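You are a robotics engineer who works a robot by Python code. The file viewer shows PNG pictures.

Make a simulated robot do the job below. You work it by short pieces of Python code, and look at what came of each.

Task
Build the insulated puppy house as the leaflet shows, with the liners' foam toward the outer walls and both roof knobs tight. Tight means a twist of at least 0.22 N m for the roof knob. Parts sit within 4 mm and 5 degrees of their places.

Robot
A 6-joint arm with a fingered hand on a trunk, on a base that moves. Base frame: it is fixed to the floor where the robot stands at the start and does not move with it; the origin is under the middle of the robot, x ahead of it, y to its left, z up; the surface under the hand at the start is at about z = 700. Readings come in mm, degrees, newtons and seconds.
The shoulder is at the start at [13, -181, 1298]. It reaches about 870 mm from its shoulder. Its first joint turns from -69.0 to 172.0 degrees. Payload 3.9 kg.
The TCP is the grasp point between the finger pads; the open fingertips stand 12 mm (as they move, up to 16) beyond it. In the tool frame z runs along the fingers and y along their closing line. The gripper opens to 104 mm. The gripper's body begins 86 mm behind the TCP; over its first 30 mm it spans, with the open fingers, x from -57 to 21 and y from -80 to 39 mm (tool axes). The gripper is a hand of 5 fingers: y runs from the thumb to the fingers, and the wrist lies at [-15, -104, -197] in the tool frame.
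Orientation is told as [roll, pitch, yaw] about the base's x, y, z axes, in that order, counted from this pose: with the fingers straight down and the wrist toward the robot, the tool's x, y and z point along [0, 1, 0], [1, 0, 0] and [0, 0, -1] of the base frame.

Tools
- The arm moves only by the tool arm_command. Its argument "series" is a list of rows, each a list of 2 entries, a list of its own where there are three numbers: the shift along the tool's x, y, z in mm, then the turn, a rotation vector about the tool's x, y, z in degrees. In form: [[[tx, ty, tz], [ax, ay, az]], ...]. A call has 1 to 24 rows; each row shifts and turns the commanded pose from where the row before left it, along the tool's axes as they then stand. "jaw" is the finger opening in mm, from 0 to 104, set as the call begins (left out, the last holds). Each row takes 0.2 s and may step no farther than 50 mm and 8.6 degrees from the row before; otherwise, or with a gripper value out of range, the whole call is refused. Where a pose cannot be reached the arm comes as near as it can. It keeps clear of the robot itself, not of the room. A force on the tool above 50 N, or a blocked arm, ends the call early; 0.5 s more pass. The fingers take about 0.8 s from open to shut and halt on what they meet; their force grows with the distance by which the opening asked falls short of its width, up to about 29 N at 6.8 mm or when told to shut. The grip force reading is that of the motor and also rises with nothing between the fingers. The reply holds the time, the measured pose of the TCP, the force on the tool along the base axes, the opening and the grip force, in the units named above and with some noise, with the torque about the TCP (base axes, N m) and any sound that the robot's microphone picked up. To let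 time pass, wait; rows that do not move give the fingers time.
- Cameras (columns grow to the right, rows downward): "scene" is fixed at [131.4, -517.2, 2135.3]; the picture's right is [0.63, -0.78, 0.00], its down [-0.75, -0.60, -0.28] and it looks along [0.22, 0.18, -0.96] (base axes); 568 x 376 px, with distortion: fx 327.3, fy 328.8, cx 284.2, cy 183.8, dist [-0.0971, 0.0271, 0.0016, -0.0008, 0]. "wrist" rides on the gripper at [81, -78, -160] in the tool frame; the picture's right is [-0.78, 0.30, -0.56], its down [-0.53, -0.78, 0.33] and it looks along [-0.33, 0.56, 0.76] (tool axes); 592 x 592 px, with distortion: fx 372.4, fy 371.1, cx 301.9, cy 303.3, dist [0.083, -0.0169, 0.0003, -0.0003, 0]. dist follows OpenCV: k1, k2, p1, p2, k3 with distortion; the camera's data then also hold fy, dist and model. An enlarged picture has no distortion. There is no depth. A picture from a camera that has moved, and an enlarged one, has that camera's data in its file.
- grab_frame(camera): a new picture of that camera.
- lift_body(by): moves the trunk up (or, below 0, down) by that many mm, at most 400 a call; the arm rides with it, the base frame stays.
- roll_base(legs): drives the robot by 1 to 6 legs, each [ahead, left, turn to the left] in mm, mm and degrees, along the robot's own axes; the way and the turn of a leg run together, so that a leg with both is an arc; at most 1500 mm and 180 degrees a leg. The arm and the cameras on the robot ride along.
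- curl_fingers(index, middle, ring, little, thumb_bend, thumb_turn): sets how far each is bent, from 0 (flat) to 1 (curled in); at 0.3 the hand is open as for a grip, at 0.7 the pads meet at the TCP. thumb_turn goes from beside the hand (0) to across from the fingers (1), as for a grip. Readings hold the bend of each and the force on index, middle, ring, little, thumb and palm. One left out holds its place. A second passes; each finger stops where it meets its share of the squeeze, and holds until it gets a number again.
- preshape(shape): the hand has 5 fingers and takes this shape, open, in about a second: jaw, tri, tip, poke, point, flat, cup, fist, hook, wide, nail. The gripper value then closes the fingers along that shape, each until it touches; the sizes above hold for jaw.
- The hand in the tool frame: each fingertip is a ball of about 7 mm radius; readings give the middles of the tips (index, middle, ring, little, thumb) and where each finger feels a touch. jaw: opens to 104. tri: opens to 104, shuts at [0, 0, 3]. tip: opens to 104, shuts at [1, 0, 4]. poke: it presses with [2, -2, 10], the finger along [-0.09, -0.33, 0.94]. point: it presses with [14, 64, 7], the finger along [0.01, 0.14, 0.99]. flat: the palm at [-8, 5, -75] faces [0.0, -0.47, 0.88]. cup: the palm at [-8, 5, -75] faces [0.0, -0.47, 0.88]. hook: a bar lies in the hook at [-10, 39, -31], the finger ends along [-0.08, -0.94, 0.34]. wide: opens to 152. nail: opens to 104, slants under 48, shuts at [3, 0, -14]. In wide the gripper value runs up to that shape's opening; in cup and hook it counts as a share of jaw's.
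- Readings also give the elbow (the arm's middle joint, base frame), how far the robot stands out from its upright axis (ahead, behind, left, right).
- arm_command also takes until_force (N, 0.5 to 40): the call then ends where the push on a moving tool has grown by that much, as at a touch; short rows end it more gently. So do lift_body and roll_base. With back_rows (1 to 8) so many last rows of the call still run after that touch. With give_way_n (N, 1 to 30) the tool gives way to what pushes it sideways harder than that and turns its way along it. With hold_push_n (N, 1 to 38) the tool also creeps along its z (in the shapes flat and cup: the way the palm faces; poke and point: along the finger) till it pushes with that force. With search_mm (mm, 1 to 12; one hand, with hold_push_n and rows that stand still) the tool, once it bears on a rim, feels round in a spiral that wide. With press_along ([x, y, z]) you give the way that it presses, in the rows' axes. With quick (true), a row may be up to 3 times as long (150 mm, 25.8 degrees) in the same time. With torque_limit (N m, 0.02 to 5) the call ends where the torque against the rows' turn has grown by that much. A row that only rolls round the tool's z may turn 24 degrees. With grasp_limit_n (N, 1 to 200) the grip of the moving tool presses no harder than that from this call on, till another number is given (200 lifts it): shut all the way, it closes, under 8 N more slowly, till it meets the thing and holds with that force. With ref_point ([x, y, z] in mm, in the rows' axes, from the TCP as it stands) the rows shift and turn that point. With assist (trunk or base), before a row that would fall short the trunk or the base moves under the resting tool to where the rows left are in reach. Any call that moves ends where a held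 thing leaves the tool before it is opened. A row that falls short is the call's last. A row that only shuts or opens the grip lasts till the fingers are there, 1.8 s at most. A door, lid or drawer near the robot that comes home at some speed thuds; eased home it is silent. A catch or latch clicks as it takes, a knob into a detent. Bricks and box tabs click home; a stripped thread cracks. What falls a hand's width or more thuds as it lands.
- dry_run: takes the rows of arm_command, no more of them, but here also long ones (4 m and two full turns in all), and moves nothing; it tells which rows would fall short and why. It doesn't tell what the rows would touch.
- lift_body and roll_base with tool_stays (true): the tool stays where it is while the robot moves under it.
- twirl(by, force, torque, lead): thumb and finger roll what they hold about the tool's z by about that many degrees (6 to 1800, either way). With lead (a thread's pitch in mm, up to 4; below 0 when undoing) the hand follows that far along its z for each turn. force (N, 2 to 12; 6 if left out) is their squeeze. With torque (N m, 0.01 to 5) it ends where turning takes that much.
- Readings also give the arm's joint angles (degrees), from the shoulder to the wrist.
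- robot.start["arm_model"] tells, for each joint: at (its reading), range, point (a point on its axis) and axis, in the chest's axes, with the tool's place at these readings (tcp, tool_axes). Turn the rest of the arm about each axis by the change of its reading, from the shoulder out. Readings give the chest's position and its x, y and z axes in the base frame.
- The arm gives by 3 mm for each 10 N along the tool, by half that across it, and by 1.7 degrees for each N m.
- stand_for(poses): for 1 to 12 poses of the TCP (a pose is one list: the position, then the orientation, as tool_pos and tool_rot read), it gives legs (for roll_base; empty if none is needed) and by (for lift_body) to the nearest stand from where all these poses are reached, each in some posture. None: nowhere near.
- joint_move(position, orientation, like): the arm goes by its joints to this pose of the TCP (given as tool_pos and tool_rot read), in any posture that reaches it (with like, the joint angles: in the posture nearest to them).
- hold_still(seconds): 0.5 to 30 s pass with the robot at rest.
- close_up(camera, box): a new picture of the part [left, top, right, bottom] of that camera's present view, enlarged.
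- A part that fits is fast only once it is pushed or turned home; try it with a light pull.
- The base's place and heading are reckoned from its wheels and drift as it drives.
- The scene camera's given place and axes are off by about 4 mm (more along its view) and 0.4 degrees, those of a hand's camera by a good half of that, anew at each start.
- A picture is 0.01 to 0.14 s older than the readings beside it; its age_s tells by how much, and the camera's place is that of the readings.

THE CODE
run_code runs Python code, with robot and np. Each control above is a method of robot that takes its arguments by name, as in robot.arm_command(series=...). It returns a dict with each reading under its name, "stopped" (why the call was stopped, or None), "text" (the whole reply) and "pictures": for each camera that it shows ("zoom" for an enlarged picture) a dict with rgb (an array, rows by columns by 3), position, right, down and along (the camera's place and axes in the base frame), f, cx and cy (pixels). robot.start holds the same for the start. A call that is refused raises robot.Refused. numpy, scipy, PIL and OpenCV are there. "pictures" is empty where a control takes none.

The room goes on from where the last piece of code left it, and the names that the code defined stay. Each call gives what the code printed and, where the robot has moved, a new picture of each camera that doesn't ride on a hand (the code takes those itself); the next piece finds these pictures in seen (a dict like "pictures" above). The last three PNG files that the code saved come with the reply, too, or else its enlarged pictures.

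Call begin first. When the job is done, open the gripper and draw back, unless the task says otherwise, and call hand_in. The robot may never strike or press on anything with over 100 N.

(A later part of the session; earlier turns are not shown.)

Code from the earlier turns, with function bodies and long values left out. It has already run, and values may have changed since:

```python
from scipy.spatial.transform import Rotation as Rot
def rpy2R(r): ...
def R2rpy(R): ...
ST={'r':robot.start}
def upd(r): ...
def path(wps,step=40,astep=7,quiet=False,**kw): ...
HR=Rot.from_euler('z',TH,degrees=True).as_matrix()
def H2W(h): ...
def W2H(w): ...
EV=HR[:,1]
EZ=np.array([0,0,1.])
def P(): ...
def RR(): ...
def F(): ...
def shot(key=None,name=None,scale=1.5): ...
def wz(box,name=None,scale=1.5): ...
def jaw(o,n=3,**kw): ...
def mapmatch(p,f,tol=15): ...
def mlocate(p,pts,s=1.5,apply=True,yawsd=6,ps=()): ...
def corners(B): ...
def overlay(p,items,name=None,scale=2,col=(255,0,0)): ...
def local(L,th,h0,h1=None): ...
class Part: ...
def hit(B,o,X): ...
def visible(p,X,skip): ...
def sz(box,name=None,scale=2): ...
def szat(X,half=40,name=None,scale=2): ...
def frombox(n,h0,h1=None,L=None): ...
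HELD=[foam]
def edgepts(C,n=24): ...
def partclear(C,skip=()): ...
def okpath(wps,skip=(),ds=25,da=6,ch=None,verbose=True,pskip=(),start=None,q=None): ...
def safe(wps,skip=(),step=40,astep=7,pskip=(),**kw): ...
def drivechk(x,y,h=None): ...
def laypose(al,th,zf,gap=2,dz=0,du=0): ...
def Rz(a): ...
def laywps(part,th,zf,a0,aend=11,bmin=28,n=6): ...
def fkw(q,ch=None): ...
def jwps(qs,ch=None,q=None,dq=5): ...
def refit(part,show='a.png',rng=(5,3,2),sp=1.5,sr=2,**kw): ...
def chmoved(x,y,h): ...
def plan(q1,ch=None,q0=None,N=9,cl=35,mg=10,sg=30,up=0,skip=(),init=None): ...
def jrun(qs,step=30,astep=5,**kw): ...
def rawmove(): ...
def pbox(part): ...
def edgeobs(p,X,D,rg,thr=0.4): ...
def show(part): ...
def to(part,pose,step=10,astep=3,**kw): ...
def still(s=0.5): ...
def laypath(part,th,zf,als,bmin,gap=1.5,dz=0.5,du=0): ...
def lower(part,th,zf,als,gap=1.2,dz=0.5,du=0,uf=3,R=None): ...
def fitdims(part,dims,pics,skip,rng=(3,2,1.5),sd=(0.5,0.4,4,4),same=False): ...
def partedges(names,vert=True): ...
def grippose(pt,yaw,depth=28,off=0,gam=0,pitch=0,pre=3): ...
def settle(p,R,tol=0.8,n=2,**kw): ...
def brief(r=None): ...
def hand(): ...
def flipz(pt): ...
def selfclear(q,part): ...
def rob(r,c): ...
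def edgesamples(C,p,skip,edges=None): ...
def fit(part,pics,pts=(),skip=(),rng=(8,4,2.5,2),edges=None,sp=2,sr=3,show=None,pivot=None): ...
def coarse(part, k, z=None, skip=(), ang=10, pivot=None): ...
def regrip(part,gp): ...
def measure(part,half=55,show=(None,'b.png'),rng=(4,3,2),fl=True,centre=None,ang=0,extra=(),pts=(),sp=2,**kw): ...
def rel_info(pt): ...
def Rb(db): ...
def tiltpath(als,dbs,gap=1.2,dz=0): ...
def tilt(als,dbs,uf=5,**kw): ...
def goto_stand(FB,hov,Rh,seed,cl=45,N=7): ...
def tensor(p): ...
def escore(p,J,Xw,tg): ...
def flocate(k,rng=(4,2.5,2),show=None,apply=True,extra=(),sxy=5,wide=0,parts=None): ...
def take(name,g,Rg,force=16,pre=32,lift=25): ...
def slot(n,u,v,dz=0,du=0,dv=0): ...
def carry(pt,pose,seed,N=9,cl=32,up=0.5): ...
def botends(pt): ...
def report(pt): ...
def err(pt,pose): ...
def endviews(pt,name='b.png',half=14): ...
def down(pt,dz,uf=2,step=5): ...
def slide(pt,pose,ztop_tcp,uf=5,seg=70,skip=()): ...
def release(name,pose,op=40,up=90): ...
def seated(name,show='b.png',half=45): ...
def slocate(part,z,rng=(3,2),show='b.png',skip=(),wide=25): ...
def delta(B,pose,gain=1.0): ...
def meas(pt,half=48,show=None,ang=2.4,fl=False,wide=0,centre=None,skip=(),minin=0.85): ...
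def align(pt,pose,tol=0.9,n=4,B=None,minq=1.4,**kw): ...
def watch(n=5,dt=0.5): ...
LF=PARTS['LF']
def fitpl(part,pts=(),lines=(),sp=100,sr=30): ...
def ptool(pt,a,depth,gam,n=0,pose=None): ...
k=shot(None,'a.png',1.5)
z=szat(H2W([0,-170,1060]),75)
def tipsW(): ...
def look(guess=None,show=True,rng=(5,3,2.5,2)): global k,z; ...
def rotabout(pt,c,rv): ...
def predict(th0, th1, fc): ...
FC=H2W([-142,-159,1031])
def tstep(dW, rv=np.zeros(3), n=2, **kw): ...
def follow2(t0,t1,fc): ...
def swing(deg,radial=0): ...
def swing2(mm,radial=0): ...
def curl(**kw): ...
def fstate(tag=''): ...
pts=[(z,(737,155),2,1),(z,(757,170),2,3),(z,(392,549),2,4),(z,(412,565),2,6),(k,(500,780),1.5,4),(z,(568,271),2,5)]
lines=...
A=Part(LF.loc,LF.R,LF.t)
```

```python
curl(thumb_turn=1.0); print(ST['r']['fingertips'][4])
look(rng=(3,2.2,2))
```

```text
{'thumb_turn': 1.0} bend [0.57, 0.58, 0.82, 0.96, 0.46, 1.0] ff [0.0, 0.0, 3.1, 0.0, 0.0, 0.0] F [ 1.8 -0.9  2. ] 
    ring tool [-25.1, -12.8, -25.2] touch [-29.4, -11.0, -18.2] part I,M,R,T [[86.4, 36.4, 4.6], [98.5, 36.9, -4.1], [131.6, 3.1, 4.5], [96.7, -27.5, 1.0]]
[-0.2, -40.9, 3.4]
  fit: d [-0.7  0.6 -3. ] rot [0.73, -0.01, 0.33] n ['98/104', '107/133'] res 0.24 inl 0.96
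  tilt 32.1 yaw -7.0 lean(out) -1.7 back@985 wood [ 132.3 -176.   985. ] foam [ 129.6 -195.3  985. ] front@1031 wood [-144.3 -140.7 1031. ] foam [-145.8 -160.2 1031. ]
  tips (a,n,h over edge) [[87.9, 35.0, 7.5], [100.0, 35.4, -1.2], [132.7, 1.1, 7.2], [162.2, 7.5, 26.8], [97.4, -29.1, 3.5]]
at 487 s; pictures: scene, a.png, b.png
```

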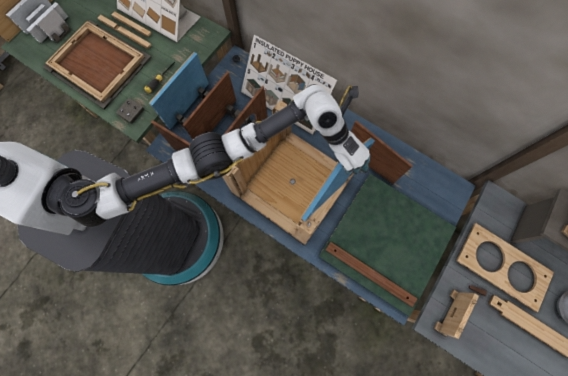

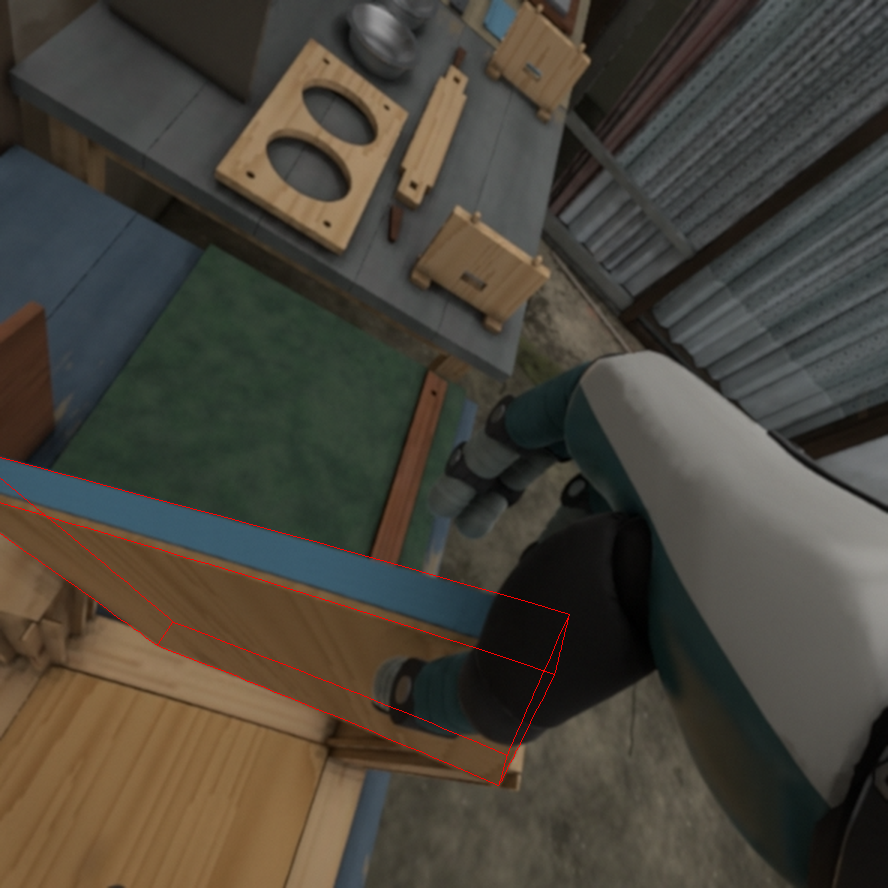

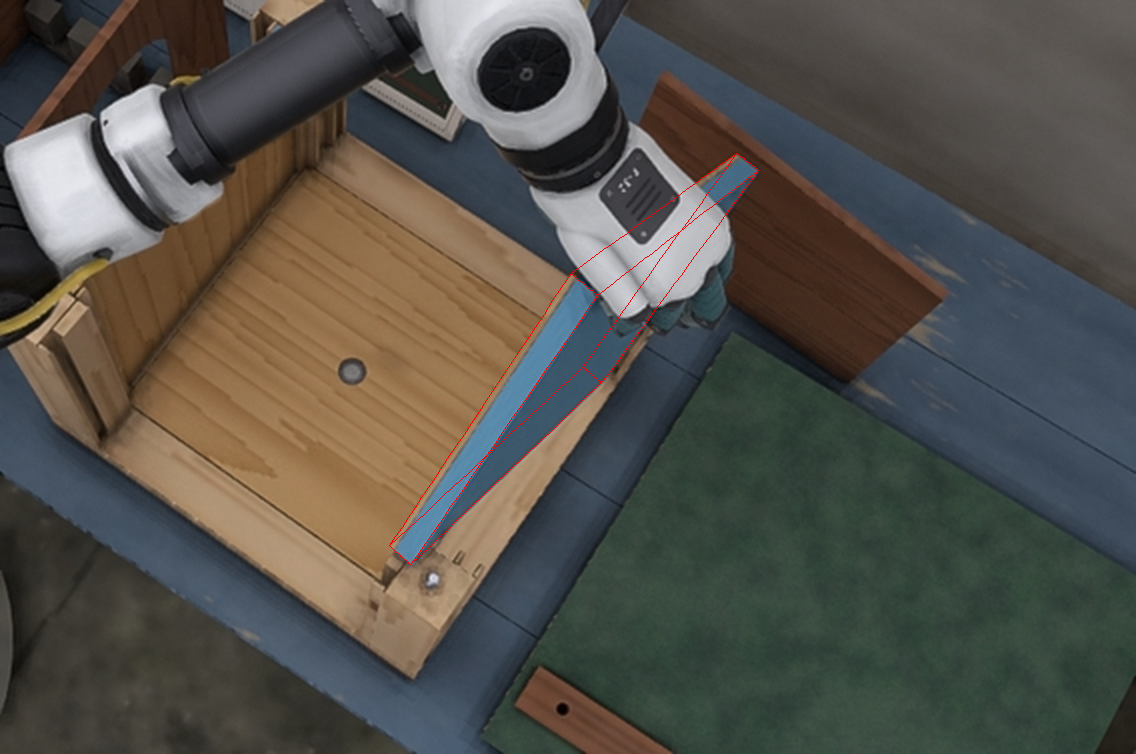

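```python
e_=LF.R@np.array([0.99,0,0.14]); N_=LF.R@np.array([-0.14,0,0.99]); c_=tipsW()[2]
G=Rot.from_rotvec(e_*np.radians(18)).as_matrix()
ok=okpath([(G@(P()-c_)+c_,G@RR())],skip=('LF',),da=3); print(ok,R2rpy(G@RR()))
if ok:
  for i in range(6):
    c_=tipsW()[2]; rv=e_*np.radians(3); G=Rot.from_rotvec(rv).as_matrix(); f=ST['r']['finger forces'][2]
    tstep(G@(P()-c_)+c_-P()+N_*np.clip((f-3.0)*0.3,-0.7,0.9),rv,n=2); tp=fstate()
    if not 0.8<ST['r']['finger forces'][2]<7: break
look(rng=(3,2.2,2))
```

```text
check: margin 25 err 0 sig 36 dq 6 arm 151 studL 6  q [ 60.  47.  53. -18. -89.  52.]
True [  1.3 -13.6 -79. ]
  H [  17.9 -176.6 1257.1] F(H) [ 2.2 -1.1  4.1] ff [0.1, 0.1, 4.4, 0.1, 0.1, 0.0] 
 bend [0.57, 0.58, 0.81, 0.96, 0.46, 1.0] ff [0.1, 0.1, 4.4, 0.1, 0.1, 0.0] F [ 2.2 -1.1  4.1] 
    ring tool [-25.9, -9.9, -23.6] touch [-29.8, -10.2, -16.4] part I,M,R,T [[90.2, 36.0, 9.5], [102.3, 36.8, 0.9], [134.7, 5.1, 6.3], [100.2, -27.8, 2.4]]
  H [  18.  -175.9 1255.2] F(H) [0.7 0.8 0.6] ff [0.1, 0.0, 1.0, 0.1, 0.3, 0.1] 
 bend [0.57, 0.58, 0.84, 0.96, 0.46, 1.0] ff [0.1, 0.0, 1.0, 0.1, 0.3, 0.1] F [0.7 0.8 0.6] 
    ring tool [-22.9, -18.3, -26.2] touch [-27.3, -18.2, -20.4] part I,M,R,T [[88.9, 35.1, 9.4], [101.0, 36.4, 0.8], [133.4, -4.3, 7.3], [99.4, -28.2, -1.1]]
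  H [  18.5 -176.9 1257.2] F(H) [ 1.8 -0.7  3.3] ff [0.0, 0.0, 3.7, 0.0, 0.0, 0.0] 
 bend [0.57, 0.58, 0.83, 0.96, 0.46, 1.0] ff [0.0, 0.0, 3.7, 0.0, 0.0, 0.0] F [ 1.8 -0.7  3.3] 
    ring tool [-22.5, -17.3, -26.1] touch [-26.6, -15.6, -18.5] part I,M,R,T [[89.3, 35.9, 12.6], [101.3, 37.7, 4.1], [133.6, -2.4, 8.6], [100.2, -26.7, -1.4]]
  H [  21.2 -176.8 1257.1] F(H) [ 1.1 -0.2  0.8] ff [0.0, 0.0, 1.3, 0.0, 0.1, 0.0] 
 bend [0.57, 0.58, 0.82, 0.96, 0.46, 1.0] ff [0.0, 0.0, 1.3, 0.0, 0.1, 0.0] F [ 1.1 -0.2  0.8] 
    ring tool [-26.0, -12.4, -24.8] touch [-26.8, -13.0, -17.7] part I,M,R,T [[86.8, 35.1, 15.5], [98.8, 37.4, 7.0], [133.1, 2.9, 7.2], [98.0, -25.9, -0.4]]
  H [  20.3 -176.5 1258.2] F(H) [ 3.  -0.7  4.1] ff [0.0, 0.0, 4.6, 0.1, 0.0, 0.0] 
 bend [0.57, 0.58, 0.81, 0.96, 0.46, 1.0] ff [0.0, 0.0, 4.6, 0.1, 0.0, 0.0] F [ 3.  -0.7  4.1] 
    ring tool [-25.5, -9.8, -24.9] touch [-28.5, -9.9, -17.4] part I,M,R,T [[88.1, 34.7, 16.9], [100.1, 37.4, 8.6], [133.9, 5.1, 8.1], [99.4, -25.5, -2.1]]
  H [  20.2 -176.6 1257.9] F(H) [2.7 0.2 3.3] ff [0.0, 0.1, 3.3, 0.1, 1.0, 0.0] 
 bend [0.57, 0.58, 0.84, 0.96, 0.46, 1.0] ff [0.0, 0.1, 3.3, 0.1, 1.0, 0.0] F [2.7 0.2 3.3] 
    ring tool [-22.6, -20.3, -27.2] touch [-26.3, -20.3, -20.1] part I,M,R,T [[87.9, 34.5, 17.7], [100.0, 37.5, 9.6], [133.9, -6.0, 7.5], [99.5, -25.5, -5.9]]
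  fit: d [0.1 2.3 0. ] rot [0.58, 0.64, 0.67] n ['31/92', '71/145'] res 0.37 inl 0.80
  tilt 32.8 yaw -6.3 lean(out) -1.2 back@985 wood [ 132.4 -171.5  985. ] foam [ 130.  -190.8  985. ] front@1031 wood [-141.6 -140.3 1031. ] foam [-143.1 -159.7 1031. ]
  tips (a,n,h over edge) [[90.2, 35.1, 16.4], [102.2, 38.0, 8.1], [135.5, -6.0, 5.7], [165.4, 1.6, 25.5], [100.6, -24.9, -7.3]]
at 496 s; pictures: scene, a.png, b.png
```

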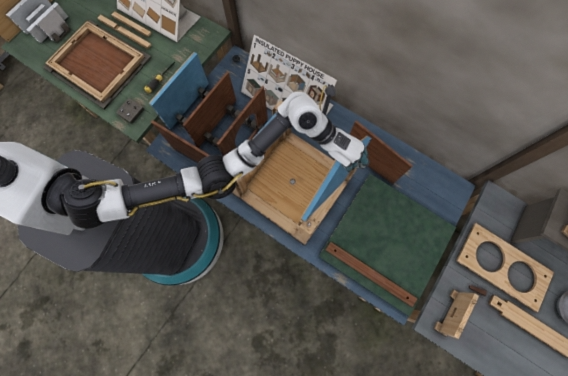

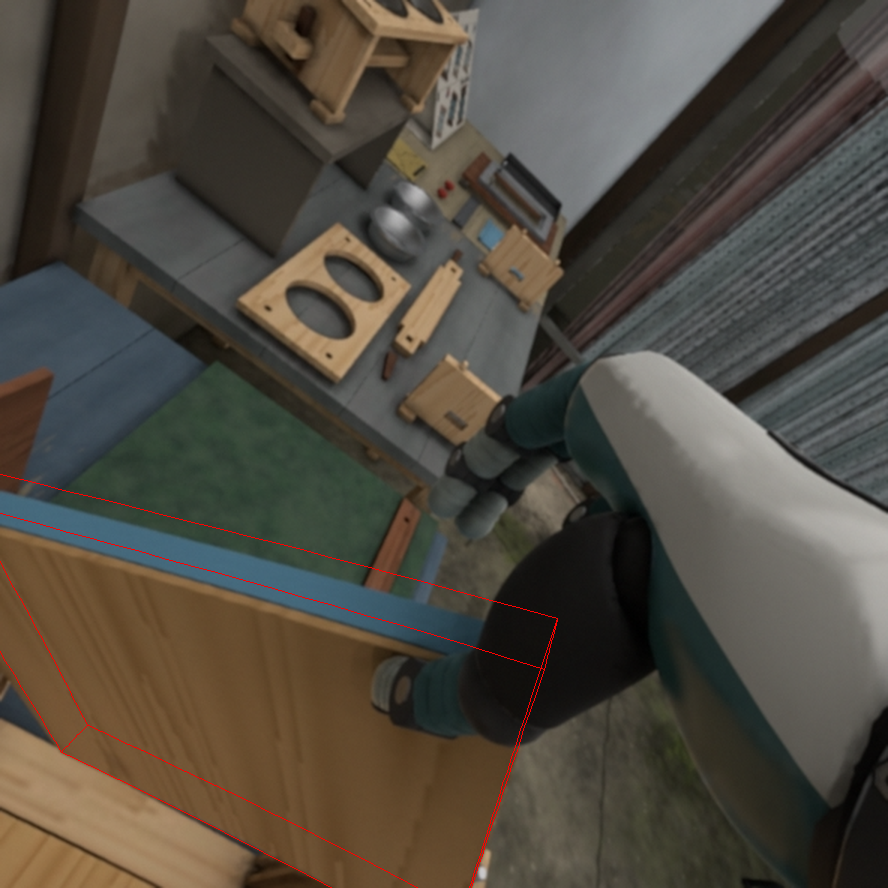

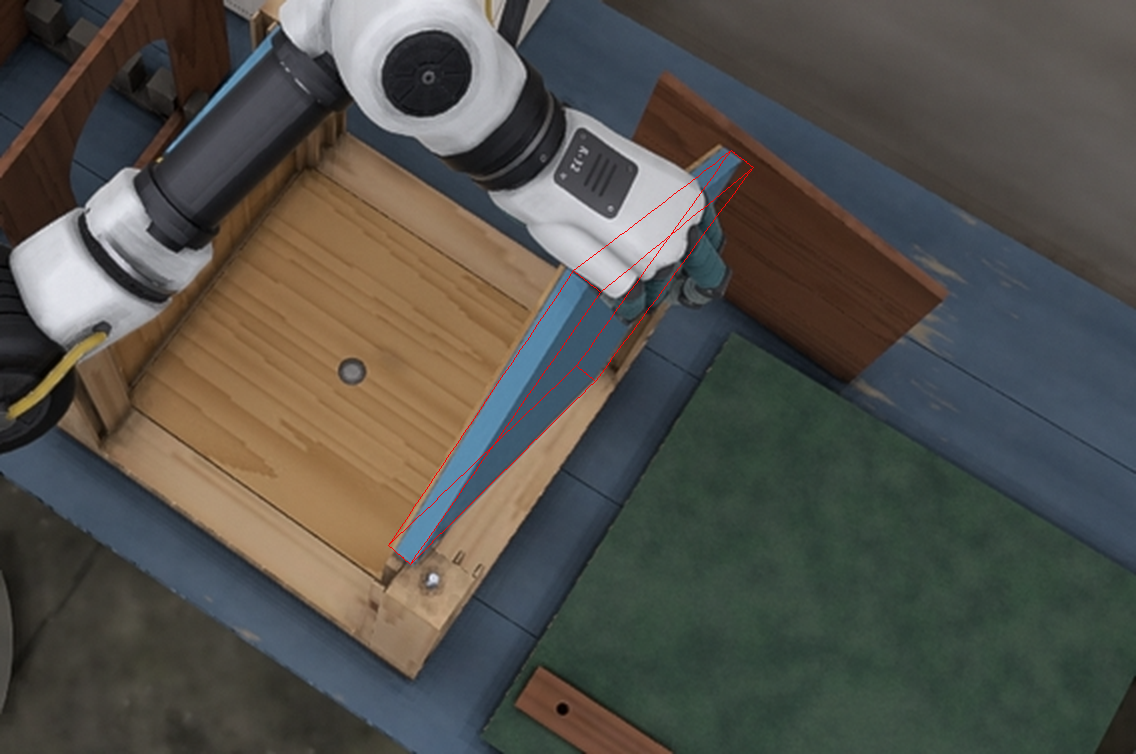

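```python
curl(ring=0.97)
tstep(-N_*9-e_*2,n=3,until_force=3); fstate()
A=rotabout(LF,FC,(H2W([132,-180,985])-FC)/278*np.radians(-1.8))
k=shot(None,'a.png',1.5); z=szat(H2W([0,-170,1060]),75,'b.png',2)
look(A,rng=(6,4,2.5,2))
```

```text
{'ring': 0.97} bend [0.57, 0.58, 0.93, 0.96, 0.47, 1.0] ff [0.0, 0.0, 0.1, 0.0, 0.1, 0.0] F [0.  0.2 0.8] 
Traceback (most recent call last):
  File "code141", line 1, in <module>
    curl(ring=0.97)
    ~~~~^^^^^^^^^^^
  File "code134", line 2, in curl
    r=upd(robot.curl_fingers(**kw)); return fstate(kw)
                                            ~~~~~~^^^^
  File "code134", line 5, in fstate
    print(tag,'bend',r['bend'],'ff',r['finger forces'],'F',(F()@HR).round(1),r['stopped'] or '');print('    ring tool',r['fingertips'][2],'touch',r['touch'][2],'part I,M,R,T',tp[[0,1,2,4]].round(1).tolist()); return tp
                                                                                                                                                  ~^^^^^^^^^
KeyError: 'touch'
at 497 s; pictures: scene
```

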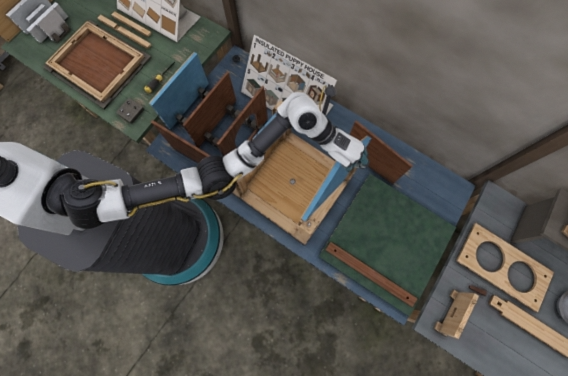

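```python
def fstate(tag=''):
    r=ST['r']; tp=(tipsW()-LF.t)@LF.R; tp[:,2]-=237.5+39.8*(tp[:,0]/282.5+0.5)
    print(tag,'bend',r['bend'],'ff',r['finger forces'],'F',(F()@HR).round(1),r['stopped'] or '');print('    part I,M,R,T',tp[[0,1,2,4]].round(1).tolist()); return tp
A=rotabout(LF,FC,(H2W([132,-180,985])-FC)/278*np.radians(-1.8))
look(A,rng=(6,4,2.5,2)); fstate()
```

```text
fit: d [ 0.   1.  -1.4] rot [1.36, -0.18, 2.02] n ['62/87', '98/142'] res 0.42 inl 0.81
  tilt 32.6 yaw -4.0 lean(out) -1.6 back@985 wood [ 133.8 -164.5  985. ] foam [ 132.1 -183.9  985. ] front@1031 wood [-145.6 -143.8 1031. ] foam [-146.1 -163.3 1031. ]
  tips (a,n,h over edge) [[90.7, 39.9, 16.2], [102.8, 42.2, 7.8], [148.4, -5.4, 22.2], [164.8, 4.7, 26.4], [99.3, -21.1, -5.5]]
 bend [0.57, 0.58, 0.93, 0.96, 0.47, 1.0] ff [0.0, 0.0, 0.1, 0.0, 0.1, 0.0] F [0.  0.2 0.8] 
    part I,M,R,T [[90.7, 39.9, 16.2], [102.8, 42.2, 7.8], [148.4, -5.4, 22.2], [99.3, -21.1, -5.5]]
at 497 s; pictures: a.png, b.png
```

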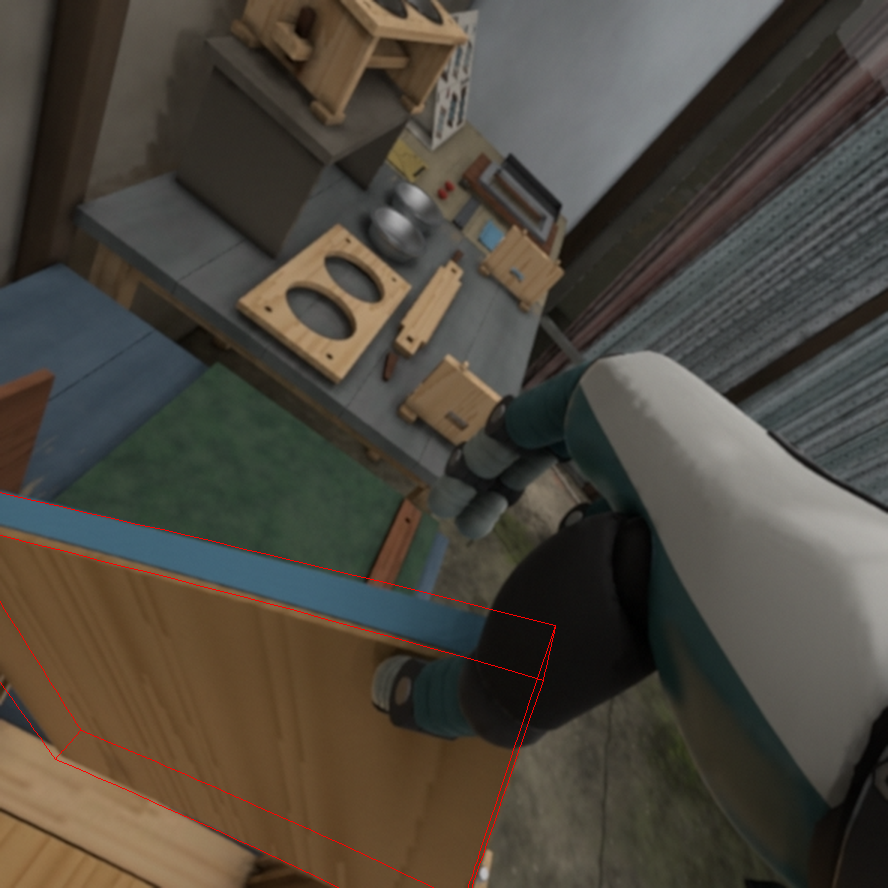

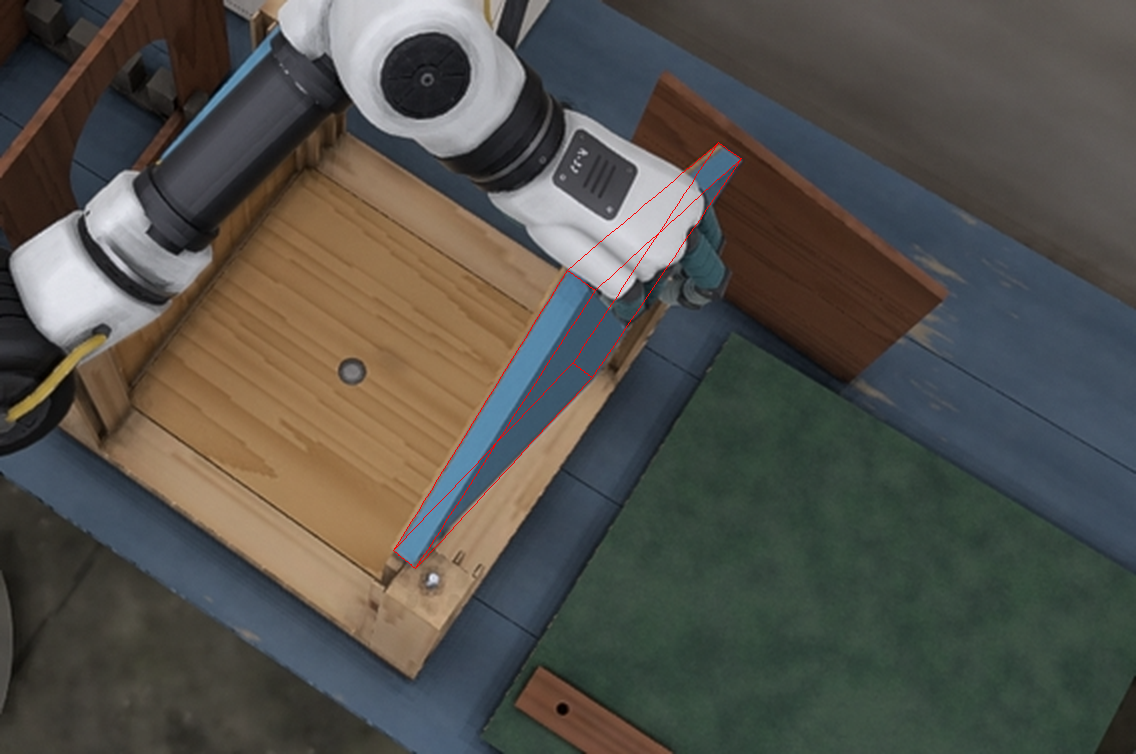

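```python
A=Part(LF.loc,LF.R,LF.t); 
pts=[(z,(720,144),2,1),(z,(741,160),2,3),(z,(390,546),2,4),(z,(411,564),2,6),(z,(560,265),2,5)]
lines=[(k,(0,492),1.5,(3,7)),(k,(400,592),1.5,(3,7)),(k,(200,591),1.5,(1,5)),(k,(250,846),1.5,(0,4)),(z,(598,381),2,(2,6))]
fitpl(A,pts,lines); look(A,show=False,rng=(2,2))
tt=np.array(ST['r']['fingertips'][4]); tp=(tipsW()[4]-LF.t)@LF.R
tgt=ptool(LF,96,19,37,tp[1]+0.5); Rt=tgt[1]; print(R2rpy(Rt))
rv=Rot.from_matrix(Rt@RR().T).as_rotvec(); c0=tipsW()[4]; wps=[]
for s in np.linspace(0,1,7)[1:]:
    R=Rot.from_rotvec(rv*s).as_matrix()@RR(); c=c0+(tgt[0]-c0)*s; wps.append((c-R@tt,R))
ok=okpath(wps,skip=('LF',)); print(ok)
if ok:
    r=path(wps,5,2,until_force=3); fstate(); look(rng=(4,2.5,2))
```

```text
res [ 0.4  0.1  0.2  1.1  0.8  0.6  0.4 -0.9 -0.   0.8 -0.5  0.1 -0.5  0.9 -0.1 -0.3  1.2  0.3 -0.2  1.7]
  fit: d [0.6 0.1 0.5] rot [0.43, 0.03, 0.24] n ['84/88', '121/143'] res 0.25 inl 0.91
  tilt 32.8 yaw -4.7 lean(out) -2.3 back@985 wood [ 133.5 -166.   985. ] foam [ 131.4 -185.4  985. ] front@1031 wood [-142.5 -141.5 1031. ] foam [-142.9 -161.  1031. ]
  tips (a,n,h over edge) [[90.3, 43.1, 14.5], [102.3, 45.6, 6.1], [148.8, -1.1, 20.3], [165.0, 9.3, 24.5], [99.9, -17.8, -7.2]]
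[  4.2  -2.3 -91.6]
  check: margin 23 err 0 sig 52 dq 3 arm 151 studL 6  q [ 70.  46.  39. -19. -92.  61.]
True
t 500.0 W [ 493.8 -463.4 1237.5] H [   8.5 -178.8 1237.5] rpy [  4.1  -1.9 -91.5] F [-0.9  0.   1.8] M [0.1, -0.01, 0.05] open 49.8 g 2.5  
 bend [0.57, 0.58, 0.97, 0.96, 0.48, 1.0] ff [0.1, 0.1, 2.8, 0.0, 2.3, 0.0] F [-0.9  0.1  1.8] 
    part I,M,R,T [[91.0, 47.0, -14.9], [103.0, 46.7, -23.8], [153.2, 11.1, 9.6], [96.6, -17.6, -17.6]]
  fit: d [-0.6 -1.   0.9] rot [0.18, 0.68, 0.75] n ['72/94', '105/139'] res 0.56 inl 0.73
  tilt 33.4 yaw -3.9 lean(out) -2.1 back@985 wood [ 132.1 -165.1  985. ] foam [ 130.2 -184.5  985. ] front@1031 wood [-139.5 -144.8 1031. ] foam [-139.7 -164.4 1031. ]
  tips (a,n,h over edge) [[92.1, 45.4, -16.7], [103.9, 45.0, -25.7], [154.1, 8.9, 7.2], [165.2, 13.5, 1.2], [96.8, -19.2, -19.1]]
at 500 s; pictures: scene, a.png, b.png
```

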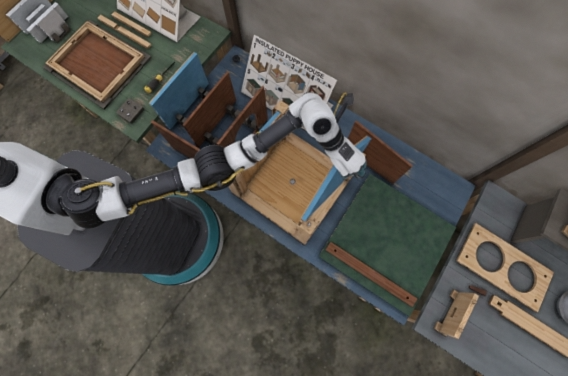

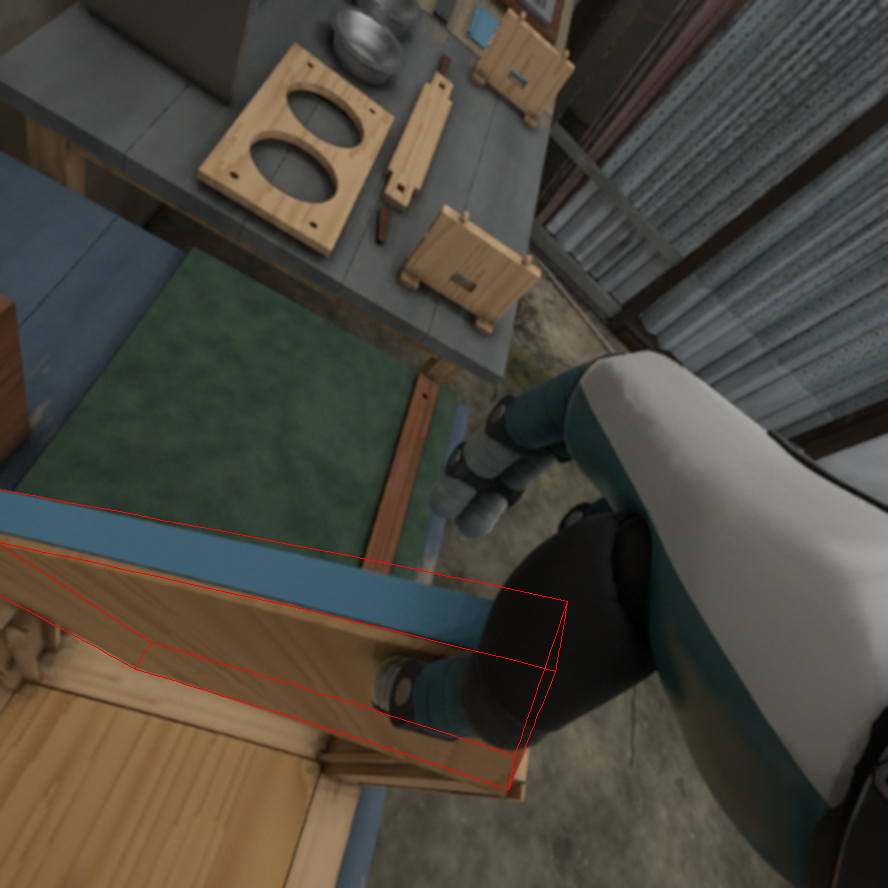

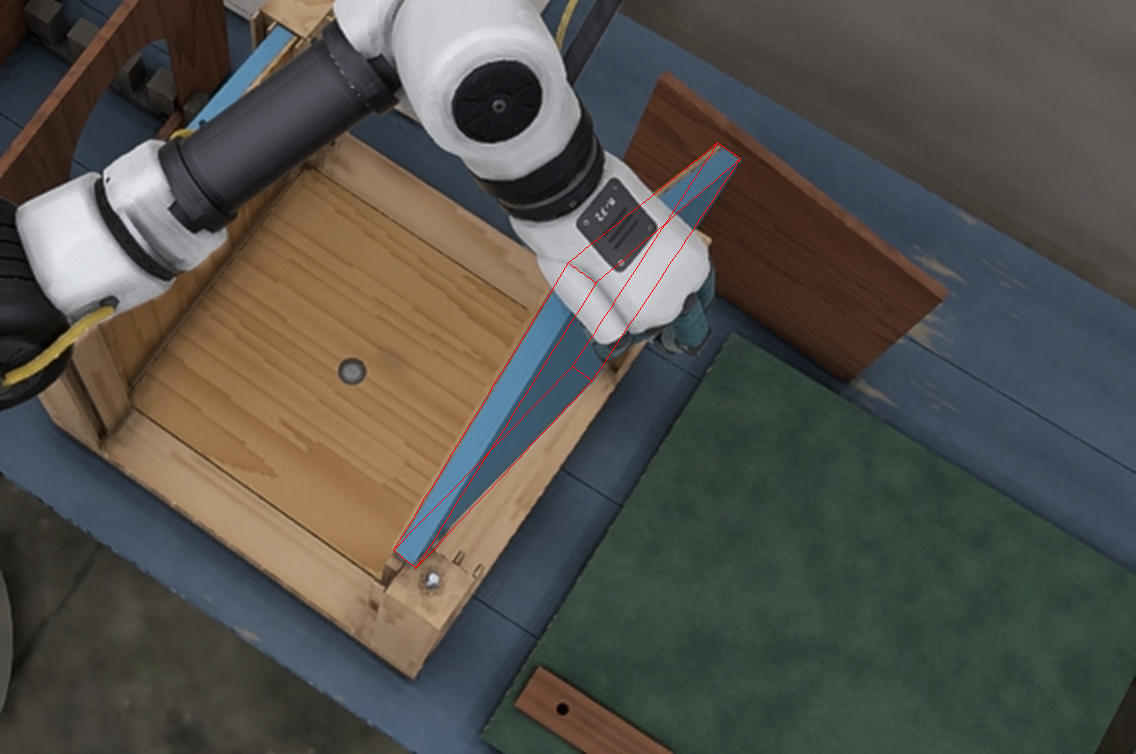

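```python
LF.t=LF.t+EV*2
e_=LF.R@np.array([0.99,0,0.14]); N_=LF.R@np.array([-0.14,0,0.99]); n_=LF.R[:,1].copy()
tstep(e_*13+N_*1,n=4,until_force=4); fstate()
tstep(-n_*3,n=2,until_force=4); curl(thumb_bend=0.51); print(ST['r']['fingertips'][4])
tstep(-n_*7,n=3,until_force=4); curl(thumb_bend=0.55); print(ST['r']['fingertips'][4])
tstep(-n_*6,n=3,until_force=4); fstate()
look(rng=(4,2.5,2))
```

```text
H [   2.3 -179.  1241. ] F(H) [ 0.5 -0.4  0.1] ff [0.1, 0.0, 0.1, 0.1, 0.0, 0.0] stopped in row 5: the held thing left the tool; the commanded pose is now the measured one
 bend [0.57, 0.58, 0.97, 0.96, 0.48, 0.99] ff [0.1, 0.0, 0.1, 0.1, 0.0, 0.0] F [ 0.5 -0.4  0.1] stopped in row 5: the held thing left the tool; the commanded pose is now the measured one
    part I,M,R,T [[99.1, 48.2, -18.1], [111.0, 47.7, -27.1], [161.0, 11.2, 5.6], [103.5, -16.4, -20.8]]
  H [   2.2 -176.5 1242.3] F(H) [-0.  -0.2  0. ] ff [0.0, 0.0, 0.0, 0.0, 0.0, 0.0] 
{'thumb_bend': 0.51} bend [0.57, 0.58, 0.97, 0.96, 0.52, 1.0] ff [0.0, 0.0, 0.0, 0.1, 0.1, 0.1] F [ 0.2 -0.7  0.1] 
    part I,M,R,T [[100.1, 45.7, -17.2], [111.9, 45.3, -26.2], [162.1, 8.9, 6.4], [105.1, -11.4, -19.5]]
[0.4, -33.5, 2.8]
  H [   1.4 -167.7 1241.6] F(H) [-0.4  0.   0.2] ff [0.0, 0.0, 0.0, 0.0, 0.2, 0.0] 
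{'thumb_bend': 0.55} bend [0.57, 0.58, 0.97, 0.96, 0.55, 1.0] ff [0.0, 0.0, 0.1, 0.0, 0.0, 0.0] F [ 0.6 -0.1 -0.8] 
    part I,M,R,T [[101.1, 37.0, -18.2], [113.0, 36.6, -27.2], [163.0, -0.0, 5.5], [106.3, -13.9, -20.8]]
[0.1, -27.2, 2.9]
  H [   2.2 -161.9 1241.9] F(H) [ 0.8  0.9 -0.7] ff [0.1, 0.1, 0.0, 0.1, 0.1, 0.1] 
 bend [0.57, 0.58, 0.97, 0.96, 0.55, 1.0] ff [0.1, 0.1, 0.0, 0.1, 0.1, 0.1] F [ 0.8  0.9 -0.7] 
    part I,M,R,T [[101.0, 31.2, -17.8], [112.8, 30.7, -26.8], [162.9, -5.7, 6.1], [106.1, -19.6, -20.2]]
  fit: d [ 2.1 -1.4 -2. ] rot [-0.18, 1.15, -0.07] n ['52/76', '111/147'] res 0.45 inl 0.78
  tilt 34.6 yaw -3.9 lean(out) -2.3 back@985 wood [ 135.1 -165.   985. ] foam [ 133.2 -184.4  985. ] front@1031 wood [-136.6 -144.4 1031. ] foam [-136.7 -164.  1031. ]
  tips (a,n,h over edge) [[106.3, 30.5, -20.2], [118.0, 30.0, -29.4], [168.9, -6.2, 2.5], [179.9, -1.5, -3.7], [111.6, -20.4, -22.6]]
at 507 s; pictures: scene, a.png, b.png
```

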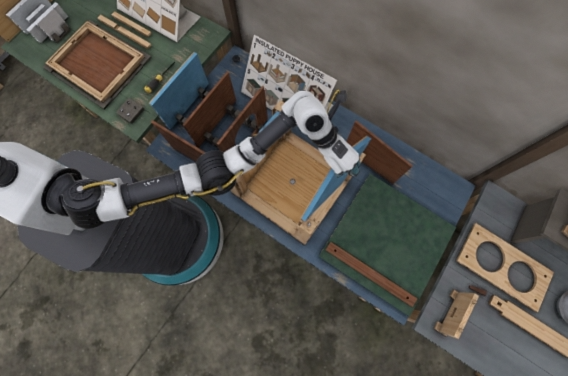

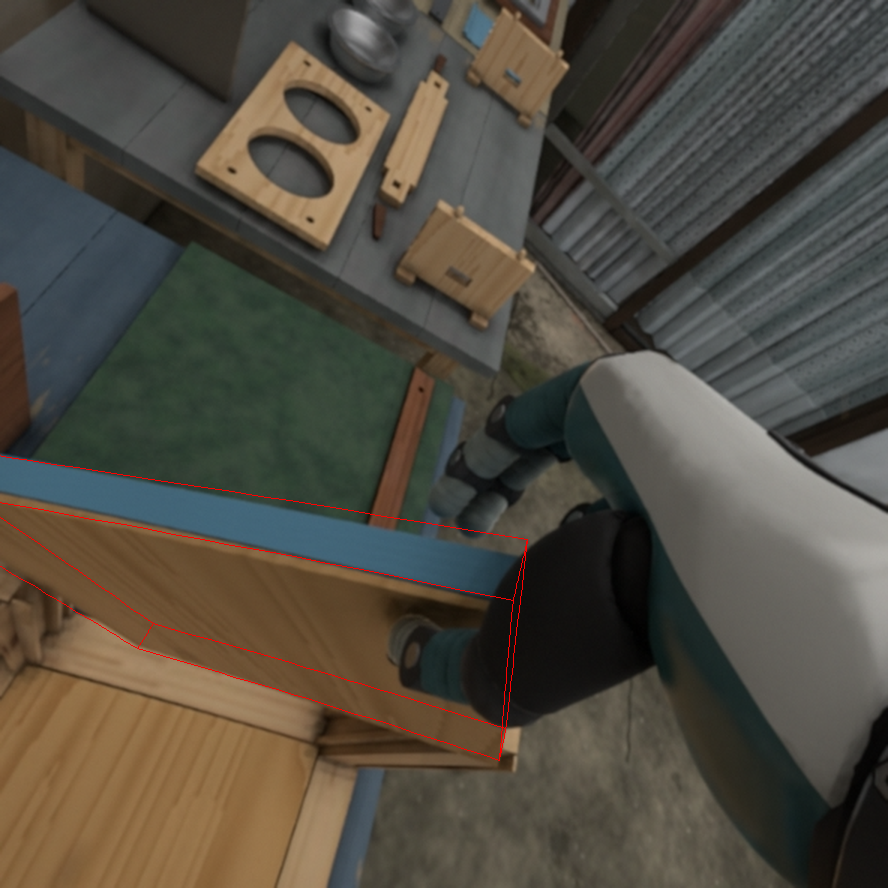

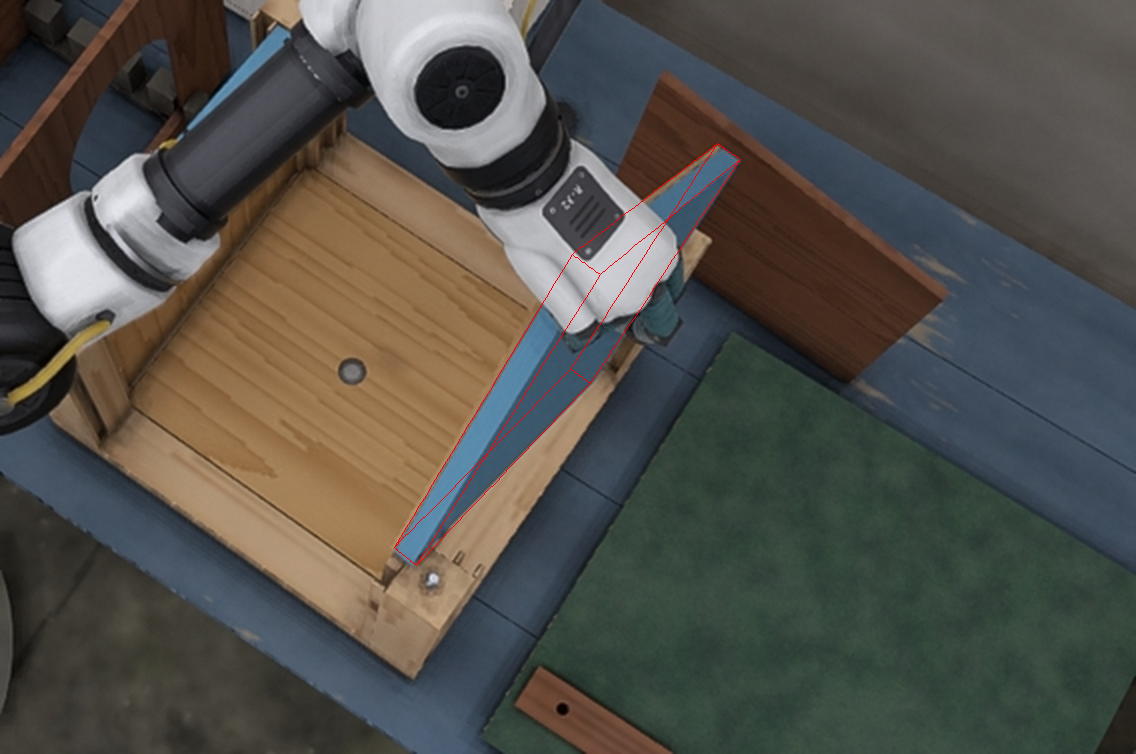

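```python
upd(robot.arm_command(series=[[[0,0,0],[0,0,0]]],grasp_limit_n=18)); fstate()
curl(index=0.6,middle=0.6,thumb_bend=0.585)
curl(index=0.74,middle=0.74,thumb_bend=0.74); brief(); hand()
still(1); hand(); print(ST['r']['fingertips'])
look(rng=(8,4,2.5,2))
```

```text
bend [0.57, 0.58, 0.97, 0.96, 0.55, 1.0] ff [0.0, 0.1, 0.1, 0.0, 0.1, 0.0] F [ 0.3 -0.8  1.2] 
    part I,M,R,T [[106.3, 30.6, -20.0], [118.0, 30.1, -29.2], [168.9, -6.1, 2.6], [111.5, -20.3, -22.5]]
{'index': 0.6, 'middle': 0.6, 'thumb_bend': 0.585} bend [0.6, 0.6, 0.97, 0.96, 0.57, 1.0] ff [0.0, 0.0, 0.0, 0.0, 0.0, 0.0] F [-0.6  0.4  0.6] 
    part I,M,R,T [[105.9, 27.6, -19.2], [120.4, 27.7, -32.9], [169.0, -6.0, 2.5], [110.5, -16.9, -21.5]]
{'index': 0.74, 'middle': 0.74, 'thumb_bend': 0.74} bend [0.65, 0.65, 0.97, 0.96, 0.68, 1.0] ff [6.5, 7.4, 0.0, 0.1, 14.3, 0.0] F [ 0.8 -0.1  1.2] 
    part I,M,R,T [[105.9, 21.7, -17.3], [119.5, 21.8, -31.5], [168.8, -6.0, 2.8], [113.0, -7.8, -24.0]]
t 509.2 W [ 486.9 -447.  1242.1] H [   2.6 -162.1 1242.1] rpy [  4.1  -2.1 -91.6] F [ 0.8 -0.   1.2] M [0.11, -0.02, -0.02] open 15.9 g 13.9  
   !! mean force: [0.2, 0.23, -0.07]
  open 15.9 g 13.9 ff [6.5, 7.4, 0.0, 0.1, 14.3, 0.0] touch [[7.5, 9.9, 3.2], [-11.0, 10.0, 3.7], None, None, [-1.6, -10.4, 5.1]]
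  open 15.9 g 13.6 ff [6.5, 7.3, 0.0, 0.1, 14.4, 0.1] touch [[7.3, 9.9, 2.7], [-11.2, 10.4, 3.0], None, None, [-1.8, -9.6, 5.2]]
[[7.5, 14.7, 3.0], [-10.8, 15.0, 4.1], [-23.9, -12.8, -58.8], [-35.3, -8.0, -62.0], [-2.0, -14.7, 3.1]]
  fit: d [-0.9 -3.6  0.8] rot [2.19, 0.26, -0.33] n ['61/78', '105/149'] res 0.57 inl 0.70
  tilt 34.9 yaw -4.3 lean(out) -0.2 back@985 wood [ 133.4 -165.7  985. ] foam [ 131.9 -185.1  985. ] front@1031 wood [-134.9 -145.6 1031. ] foam [-136.2 -165.  1031. ]
  tips (a,n,h over edge) [[105.7, 11.9, -17.3], [119.2, 12.1, -31.6], [168.3, -17.8, 1.4], [179.3, -13.2, -4.8], [112.3, -17.5, -25.0]]
at 510 s; pictures: scene, a.png, b.png
```

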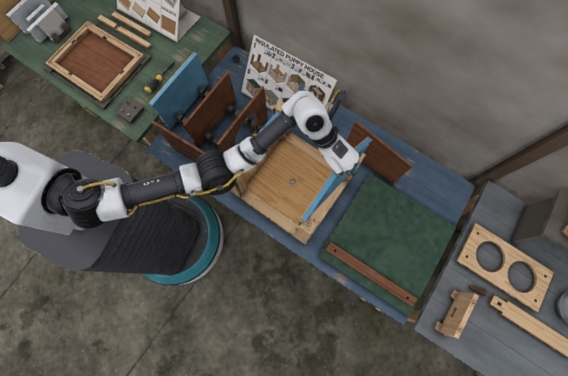

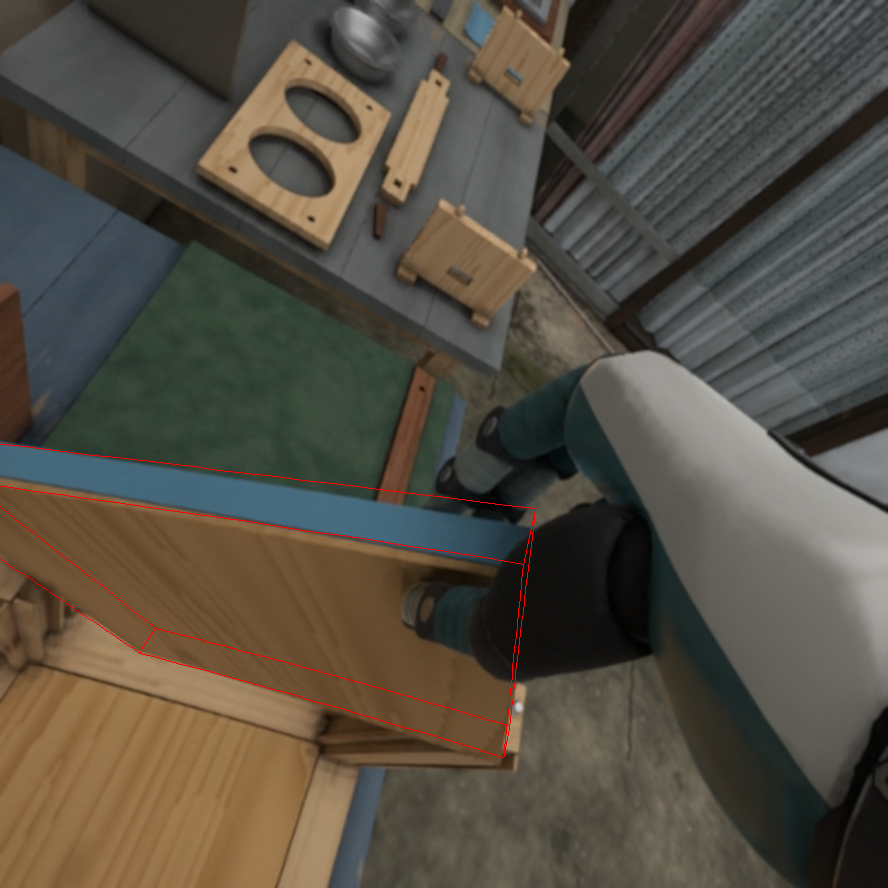

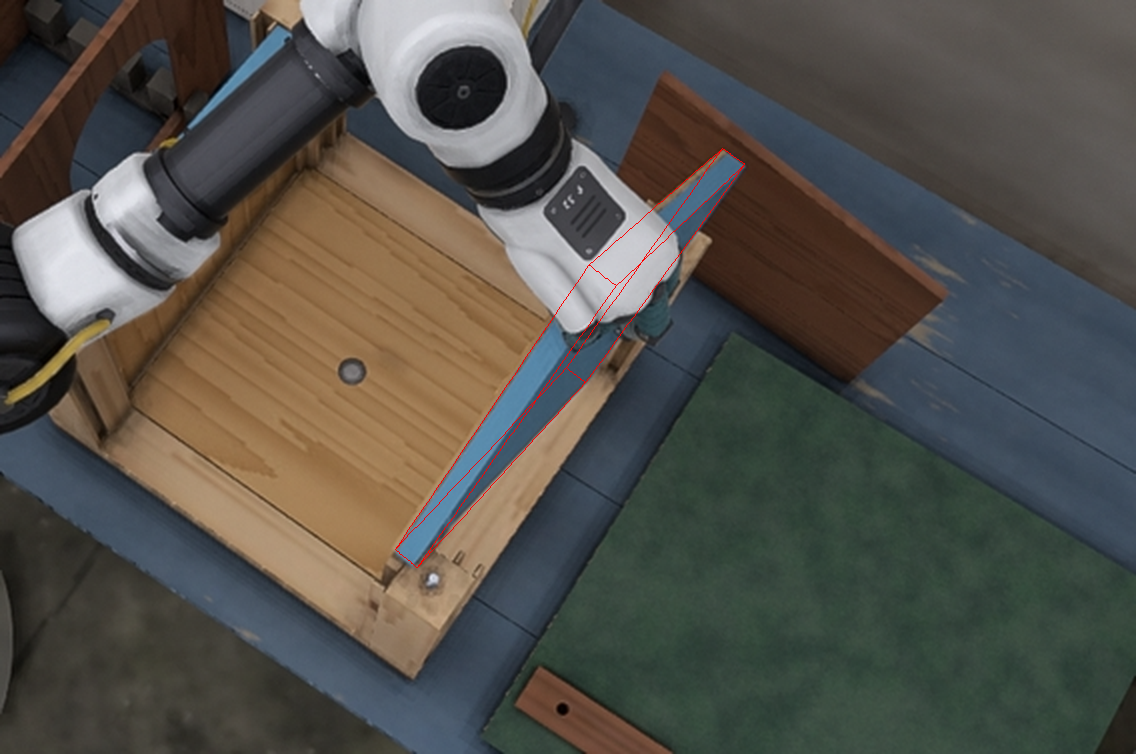

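```python
LF.t=LF.t-LF.R[:,1]*2.7; fit(LF,[k],rng=(2,2),sp=1,sr=2,skip=('LF',)); LF.attach(); HELD[:]=[LF]; print('gp',(P()-LF.t)@LF.R)
def tilted(pose,deg):
    R_,t_=pose; c=R_@np.array([-141.2,0,0])+t_; G=Rot.from_rotvec(-R_[:,1]*np.radians(deg)).as_matrix(); return G@R_,G@(t_-c)+c
DECK=slot('-v',-15,-95)
print((tilted(DECK,35)[0].T@HR).round(2))
w=[(P()+EZ*14,RR()),(P()+EZ*14+EV*60,RR())]
Rt,tt_=tilted(DECK,35); w.append(LF.tool_for(Rt,tt_+EZ*15))
print(okpath(w,pskip=('postFR','ribFR','postBR','ribBR','studR')))
w2=w+[LF.tool_for(*tilted(DECK,d)) for d in (35,28,21,14,7,0)]
print(okpath(w2,pskip=('postFR','ribFR','postBR','ribBR','deck','sillB','sillF','studR')),R2rpy(w2[-1][1]))
```

```text
fit: d [-0.2  0.5 -0.1] rot [-0.46, -0.71, -0.39] n ['53/76'] res 0.31 inl 0.89
gp [113.    0.3 252.5]
[[-0.8  0.   0.6]
 [ 0.  -1.  -0. ]
 [ 0.6 -0.   0.8]]
  check: margin 5 err 0 sig 62 dq 6 arm 102 studL 8 part 15 deck q [ 57.  37.  43. -16. -89.  71.]
True
  check: margin 0 err 183 sig 9 dq 29 arm 30 postFL 21 part 20 WR q [-50.  82. 114.   8. -57. 172.]
False [ 38.4  -1.1 -87.7]
at 510 s; pictures: none, as the robot has not moved
```

```python
gp=(P()-LF.t)@LF.R
def hp(d,dz=0,roll=None):
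    R_,t_=tilted(DECK,d); return R_@gp+t_+EZ*dz, rpy2R([4+(35-d)*0.15 if roll is None else roll,0,-86.9])
H0=HELD[:]; HELD.clear()
print(okpath(w[:2]+[hp(35,15)]+[hp(d) for d in (35,28,21,14,7,0)],skip=('LF',)))
HELD[:]=H0
r=safe([w[0]],step=4,until_force=6,pskip=('postFR','ribFR','postBR','ribBR','studR')); hand()
r=safe([(P()+EV*55-EZ*4,None)],step=8,until_force=4,pskip=('postFR','ribFR','postBR','ribBR','studR')); hand()
look(rng=(8,4,2.5,2)); print('gp',(P()-LF.t)@LF.R)
```

```text
check: margin 5 err 103 sig 8 dq 24 arm 50 postFR 34  q [-23.  69. 107.  34. -89. 126.]
False
  check: margin 17 err 0 sig 62 dq 3 arm 167 studL 8 part 125 WR q [ 69.  46.  45. -18. -98.  60.]
t 511.6 W [ 487.3 -447.1 1254.5] H [   3.  -162.2 1254.5] rpy [  4.   -2.3 -91.5] F [ 0.4  0.1 -1.7] M [0.02, 0.04, -0.02] open 15.9 g 13.0  
  open 15.9 g 13.0 ff [5.7, 7.5, 0.0, 0.1, 13.6, 0.0] touch [[7.4, 8.7, 3.3], [-11.4, 9.8, 3.1], None, None, [-1.3, -10.3, 3.4]]
  check: margin 6 err 0 sig 63 dq 6 arm 139 studL 6 part 131 WR q [  60.   44.   61.  -16. -109.   63.]
t 514.2 W [ 483.8 -392.1 1251. ] H [   2.4 -107.1 1251. ] rpy [  4.1  -2.4 -91.5] F [ 0.5  0.5 -1.2] M [-0.01, -0.01, 0.01] open 15.9 g 13.6  
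  open 15.9 g 13.6 ff [5.7, 7.5, 0.0, 0.0, 13.5, 0.0] touch [[5.9, 9.3, 3.2], [-10.4, 9.0, 3.3], None, None, [-0.6, -10.2, 3.6]]
  fit: d [ 0.1 -4.9 -6.4] rot [-0.09, -2.13, 0.62] n ['30/79', '64/171'] res 0.59 inl 0.69
  tilt 32.2 yaw -4.0 lean(out) -1.0 back@985 wood [ 134. -116.  985.] foam [ 132.4 -135.4  985. ] front@1031 wood [-139.5  -96.1 1031. ] foam [-140.3 -115.6 1031. ]
  tips (a,n,h over edge) [[104.1, 9.3, -7.9], [119.0, 8.8, -20.5], [165.6, -19.1, 14.3], [176.8, -14.5, 8.7], [110.3, -19.3, -16.2]]
gp [111.9  -4.6 262. ]
at 514 s; pictures: scene, a.png, b.png
```

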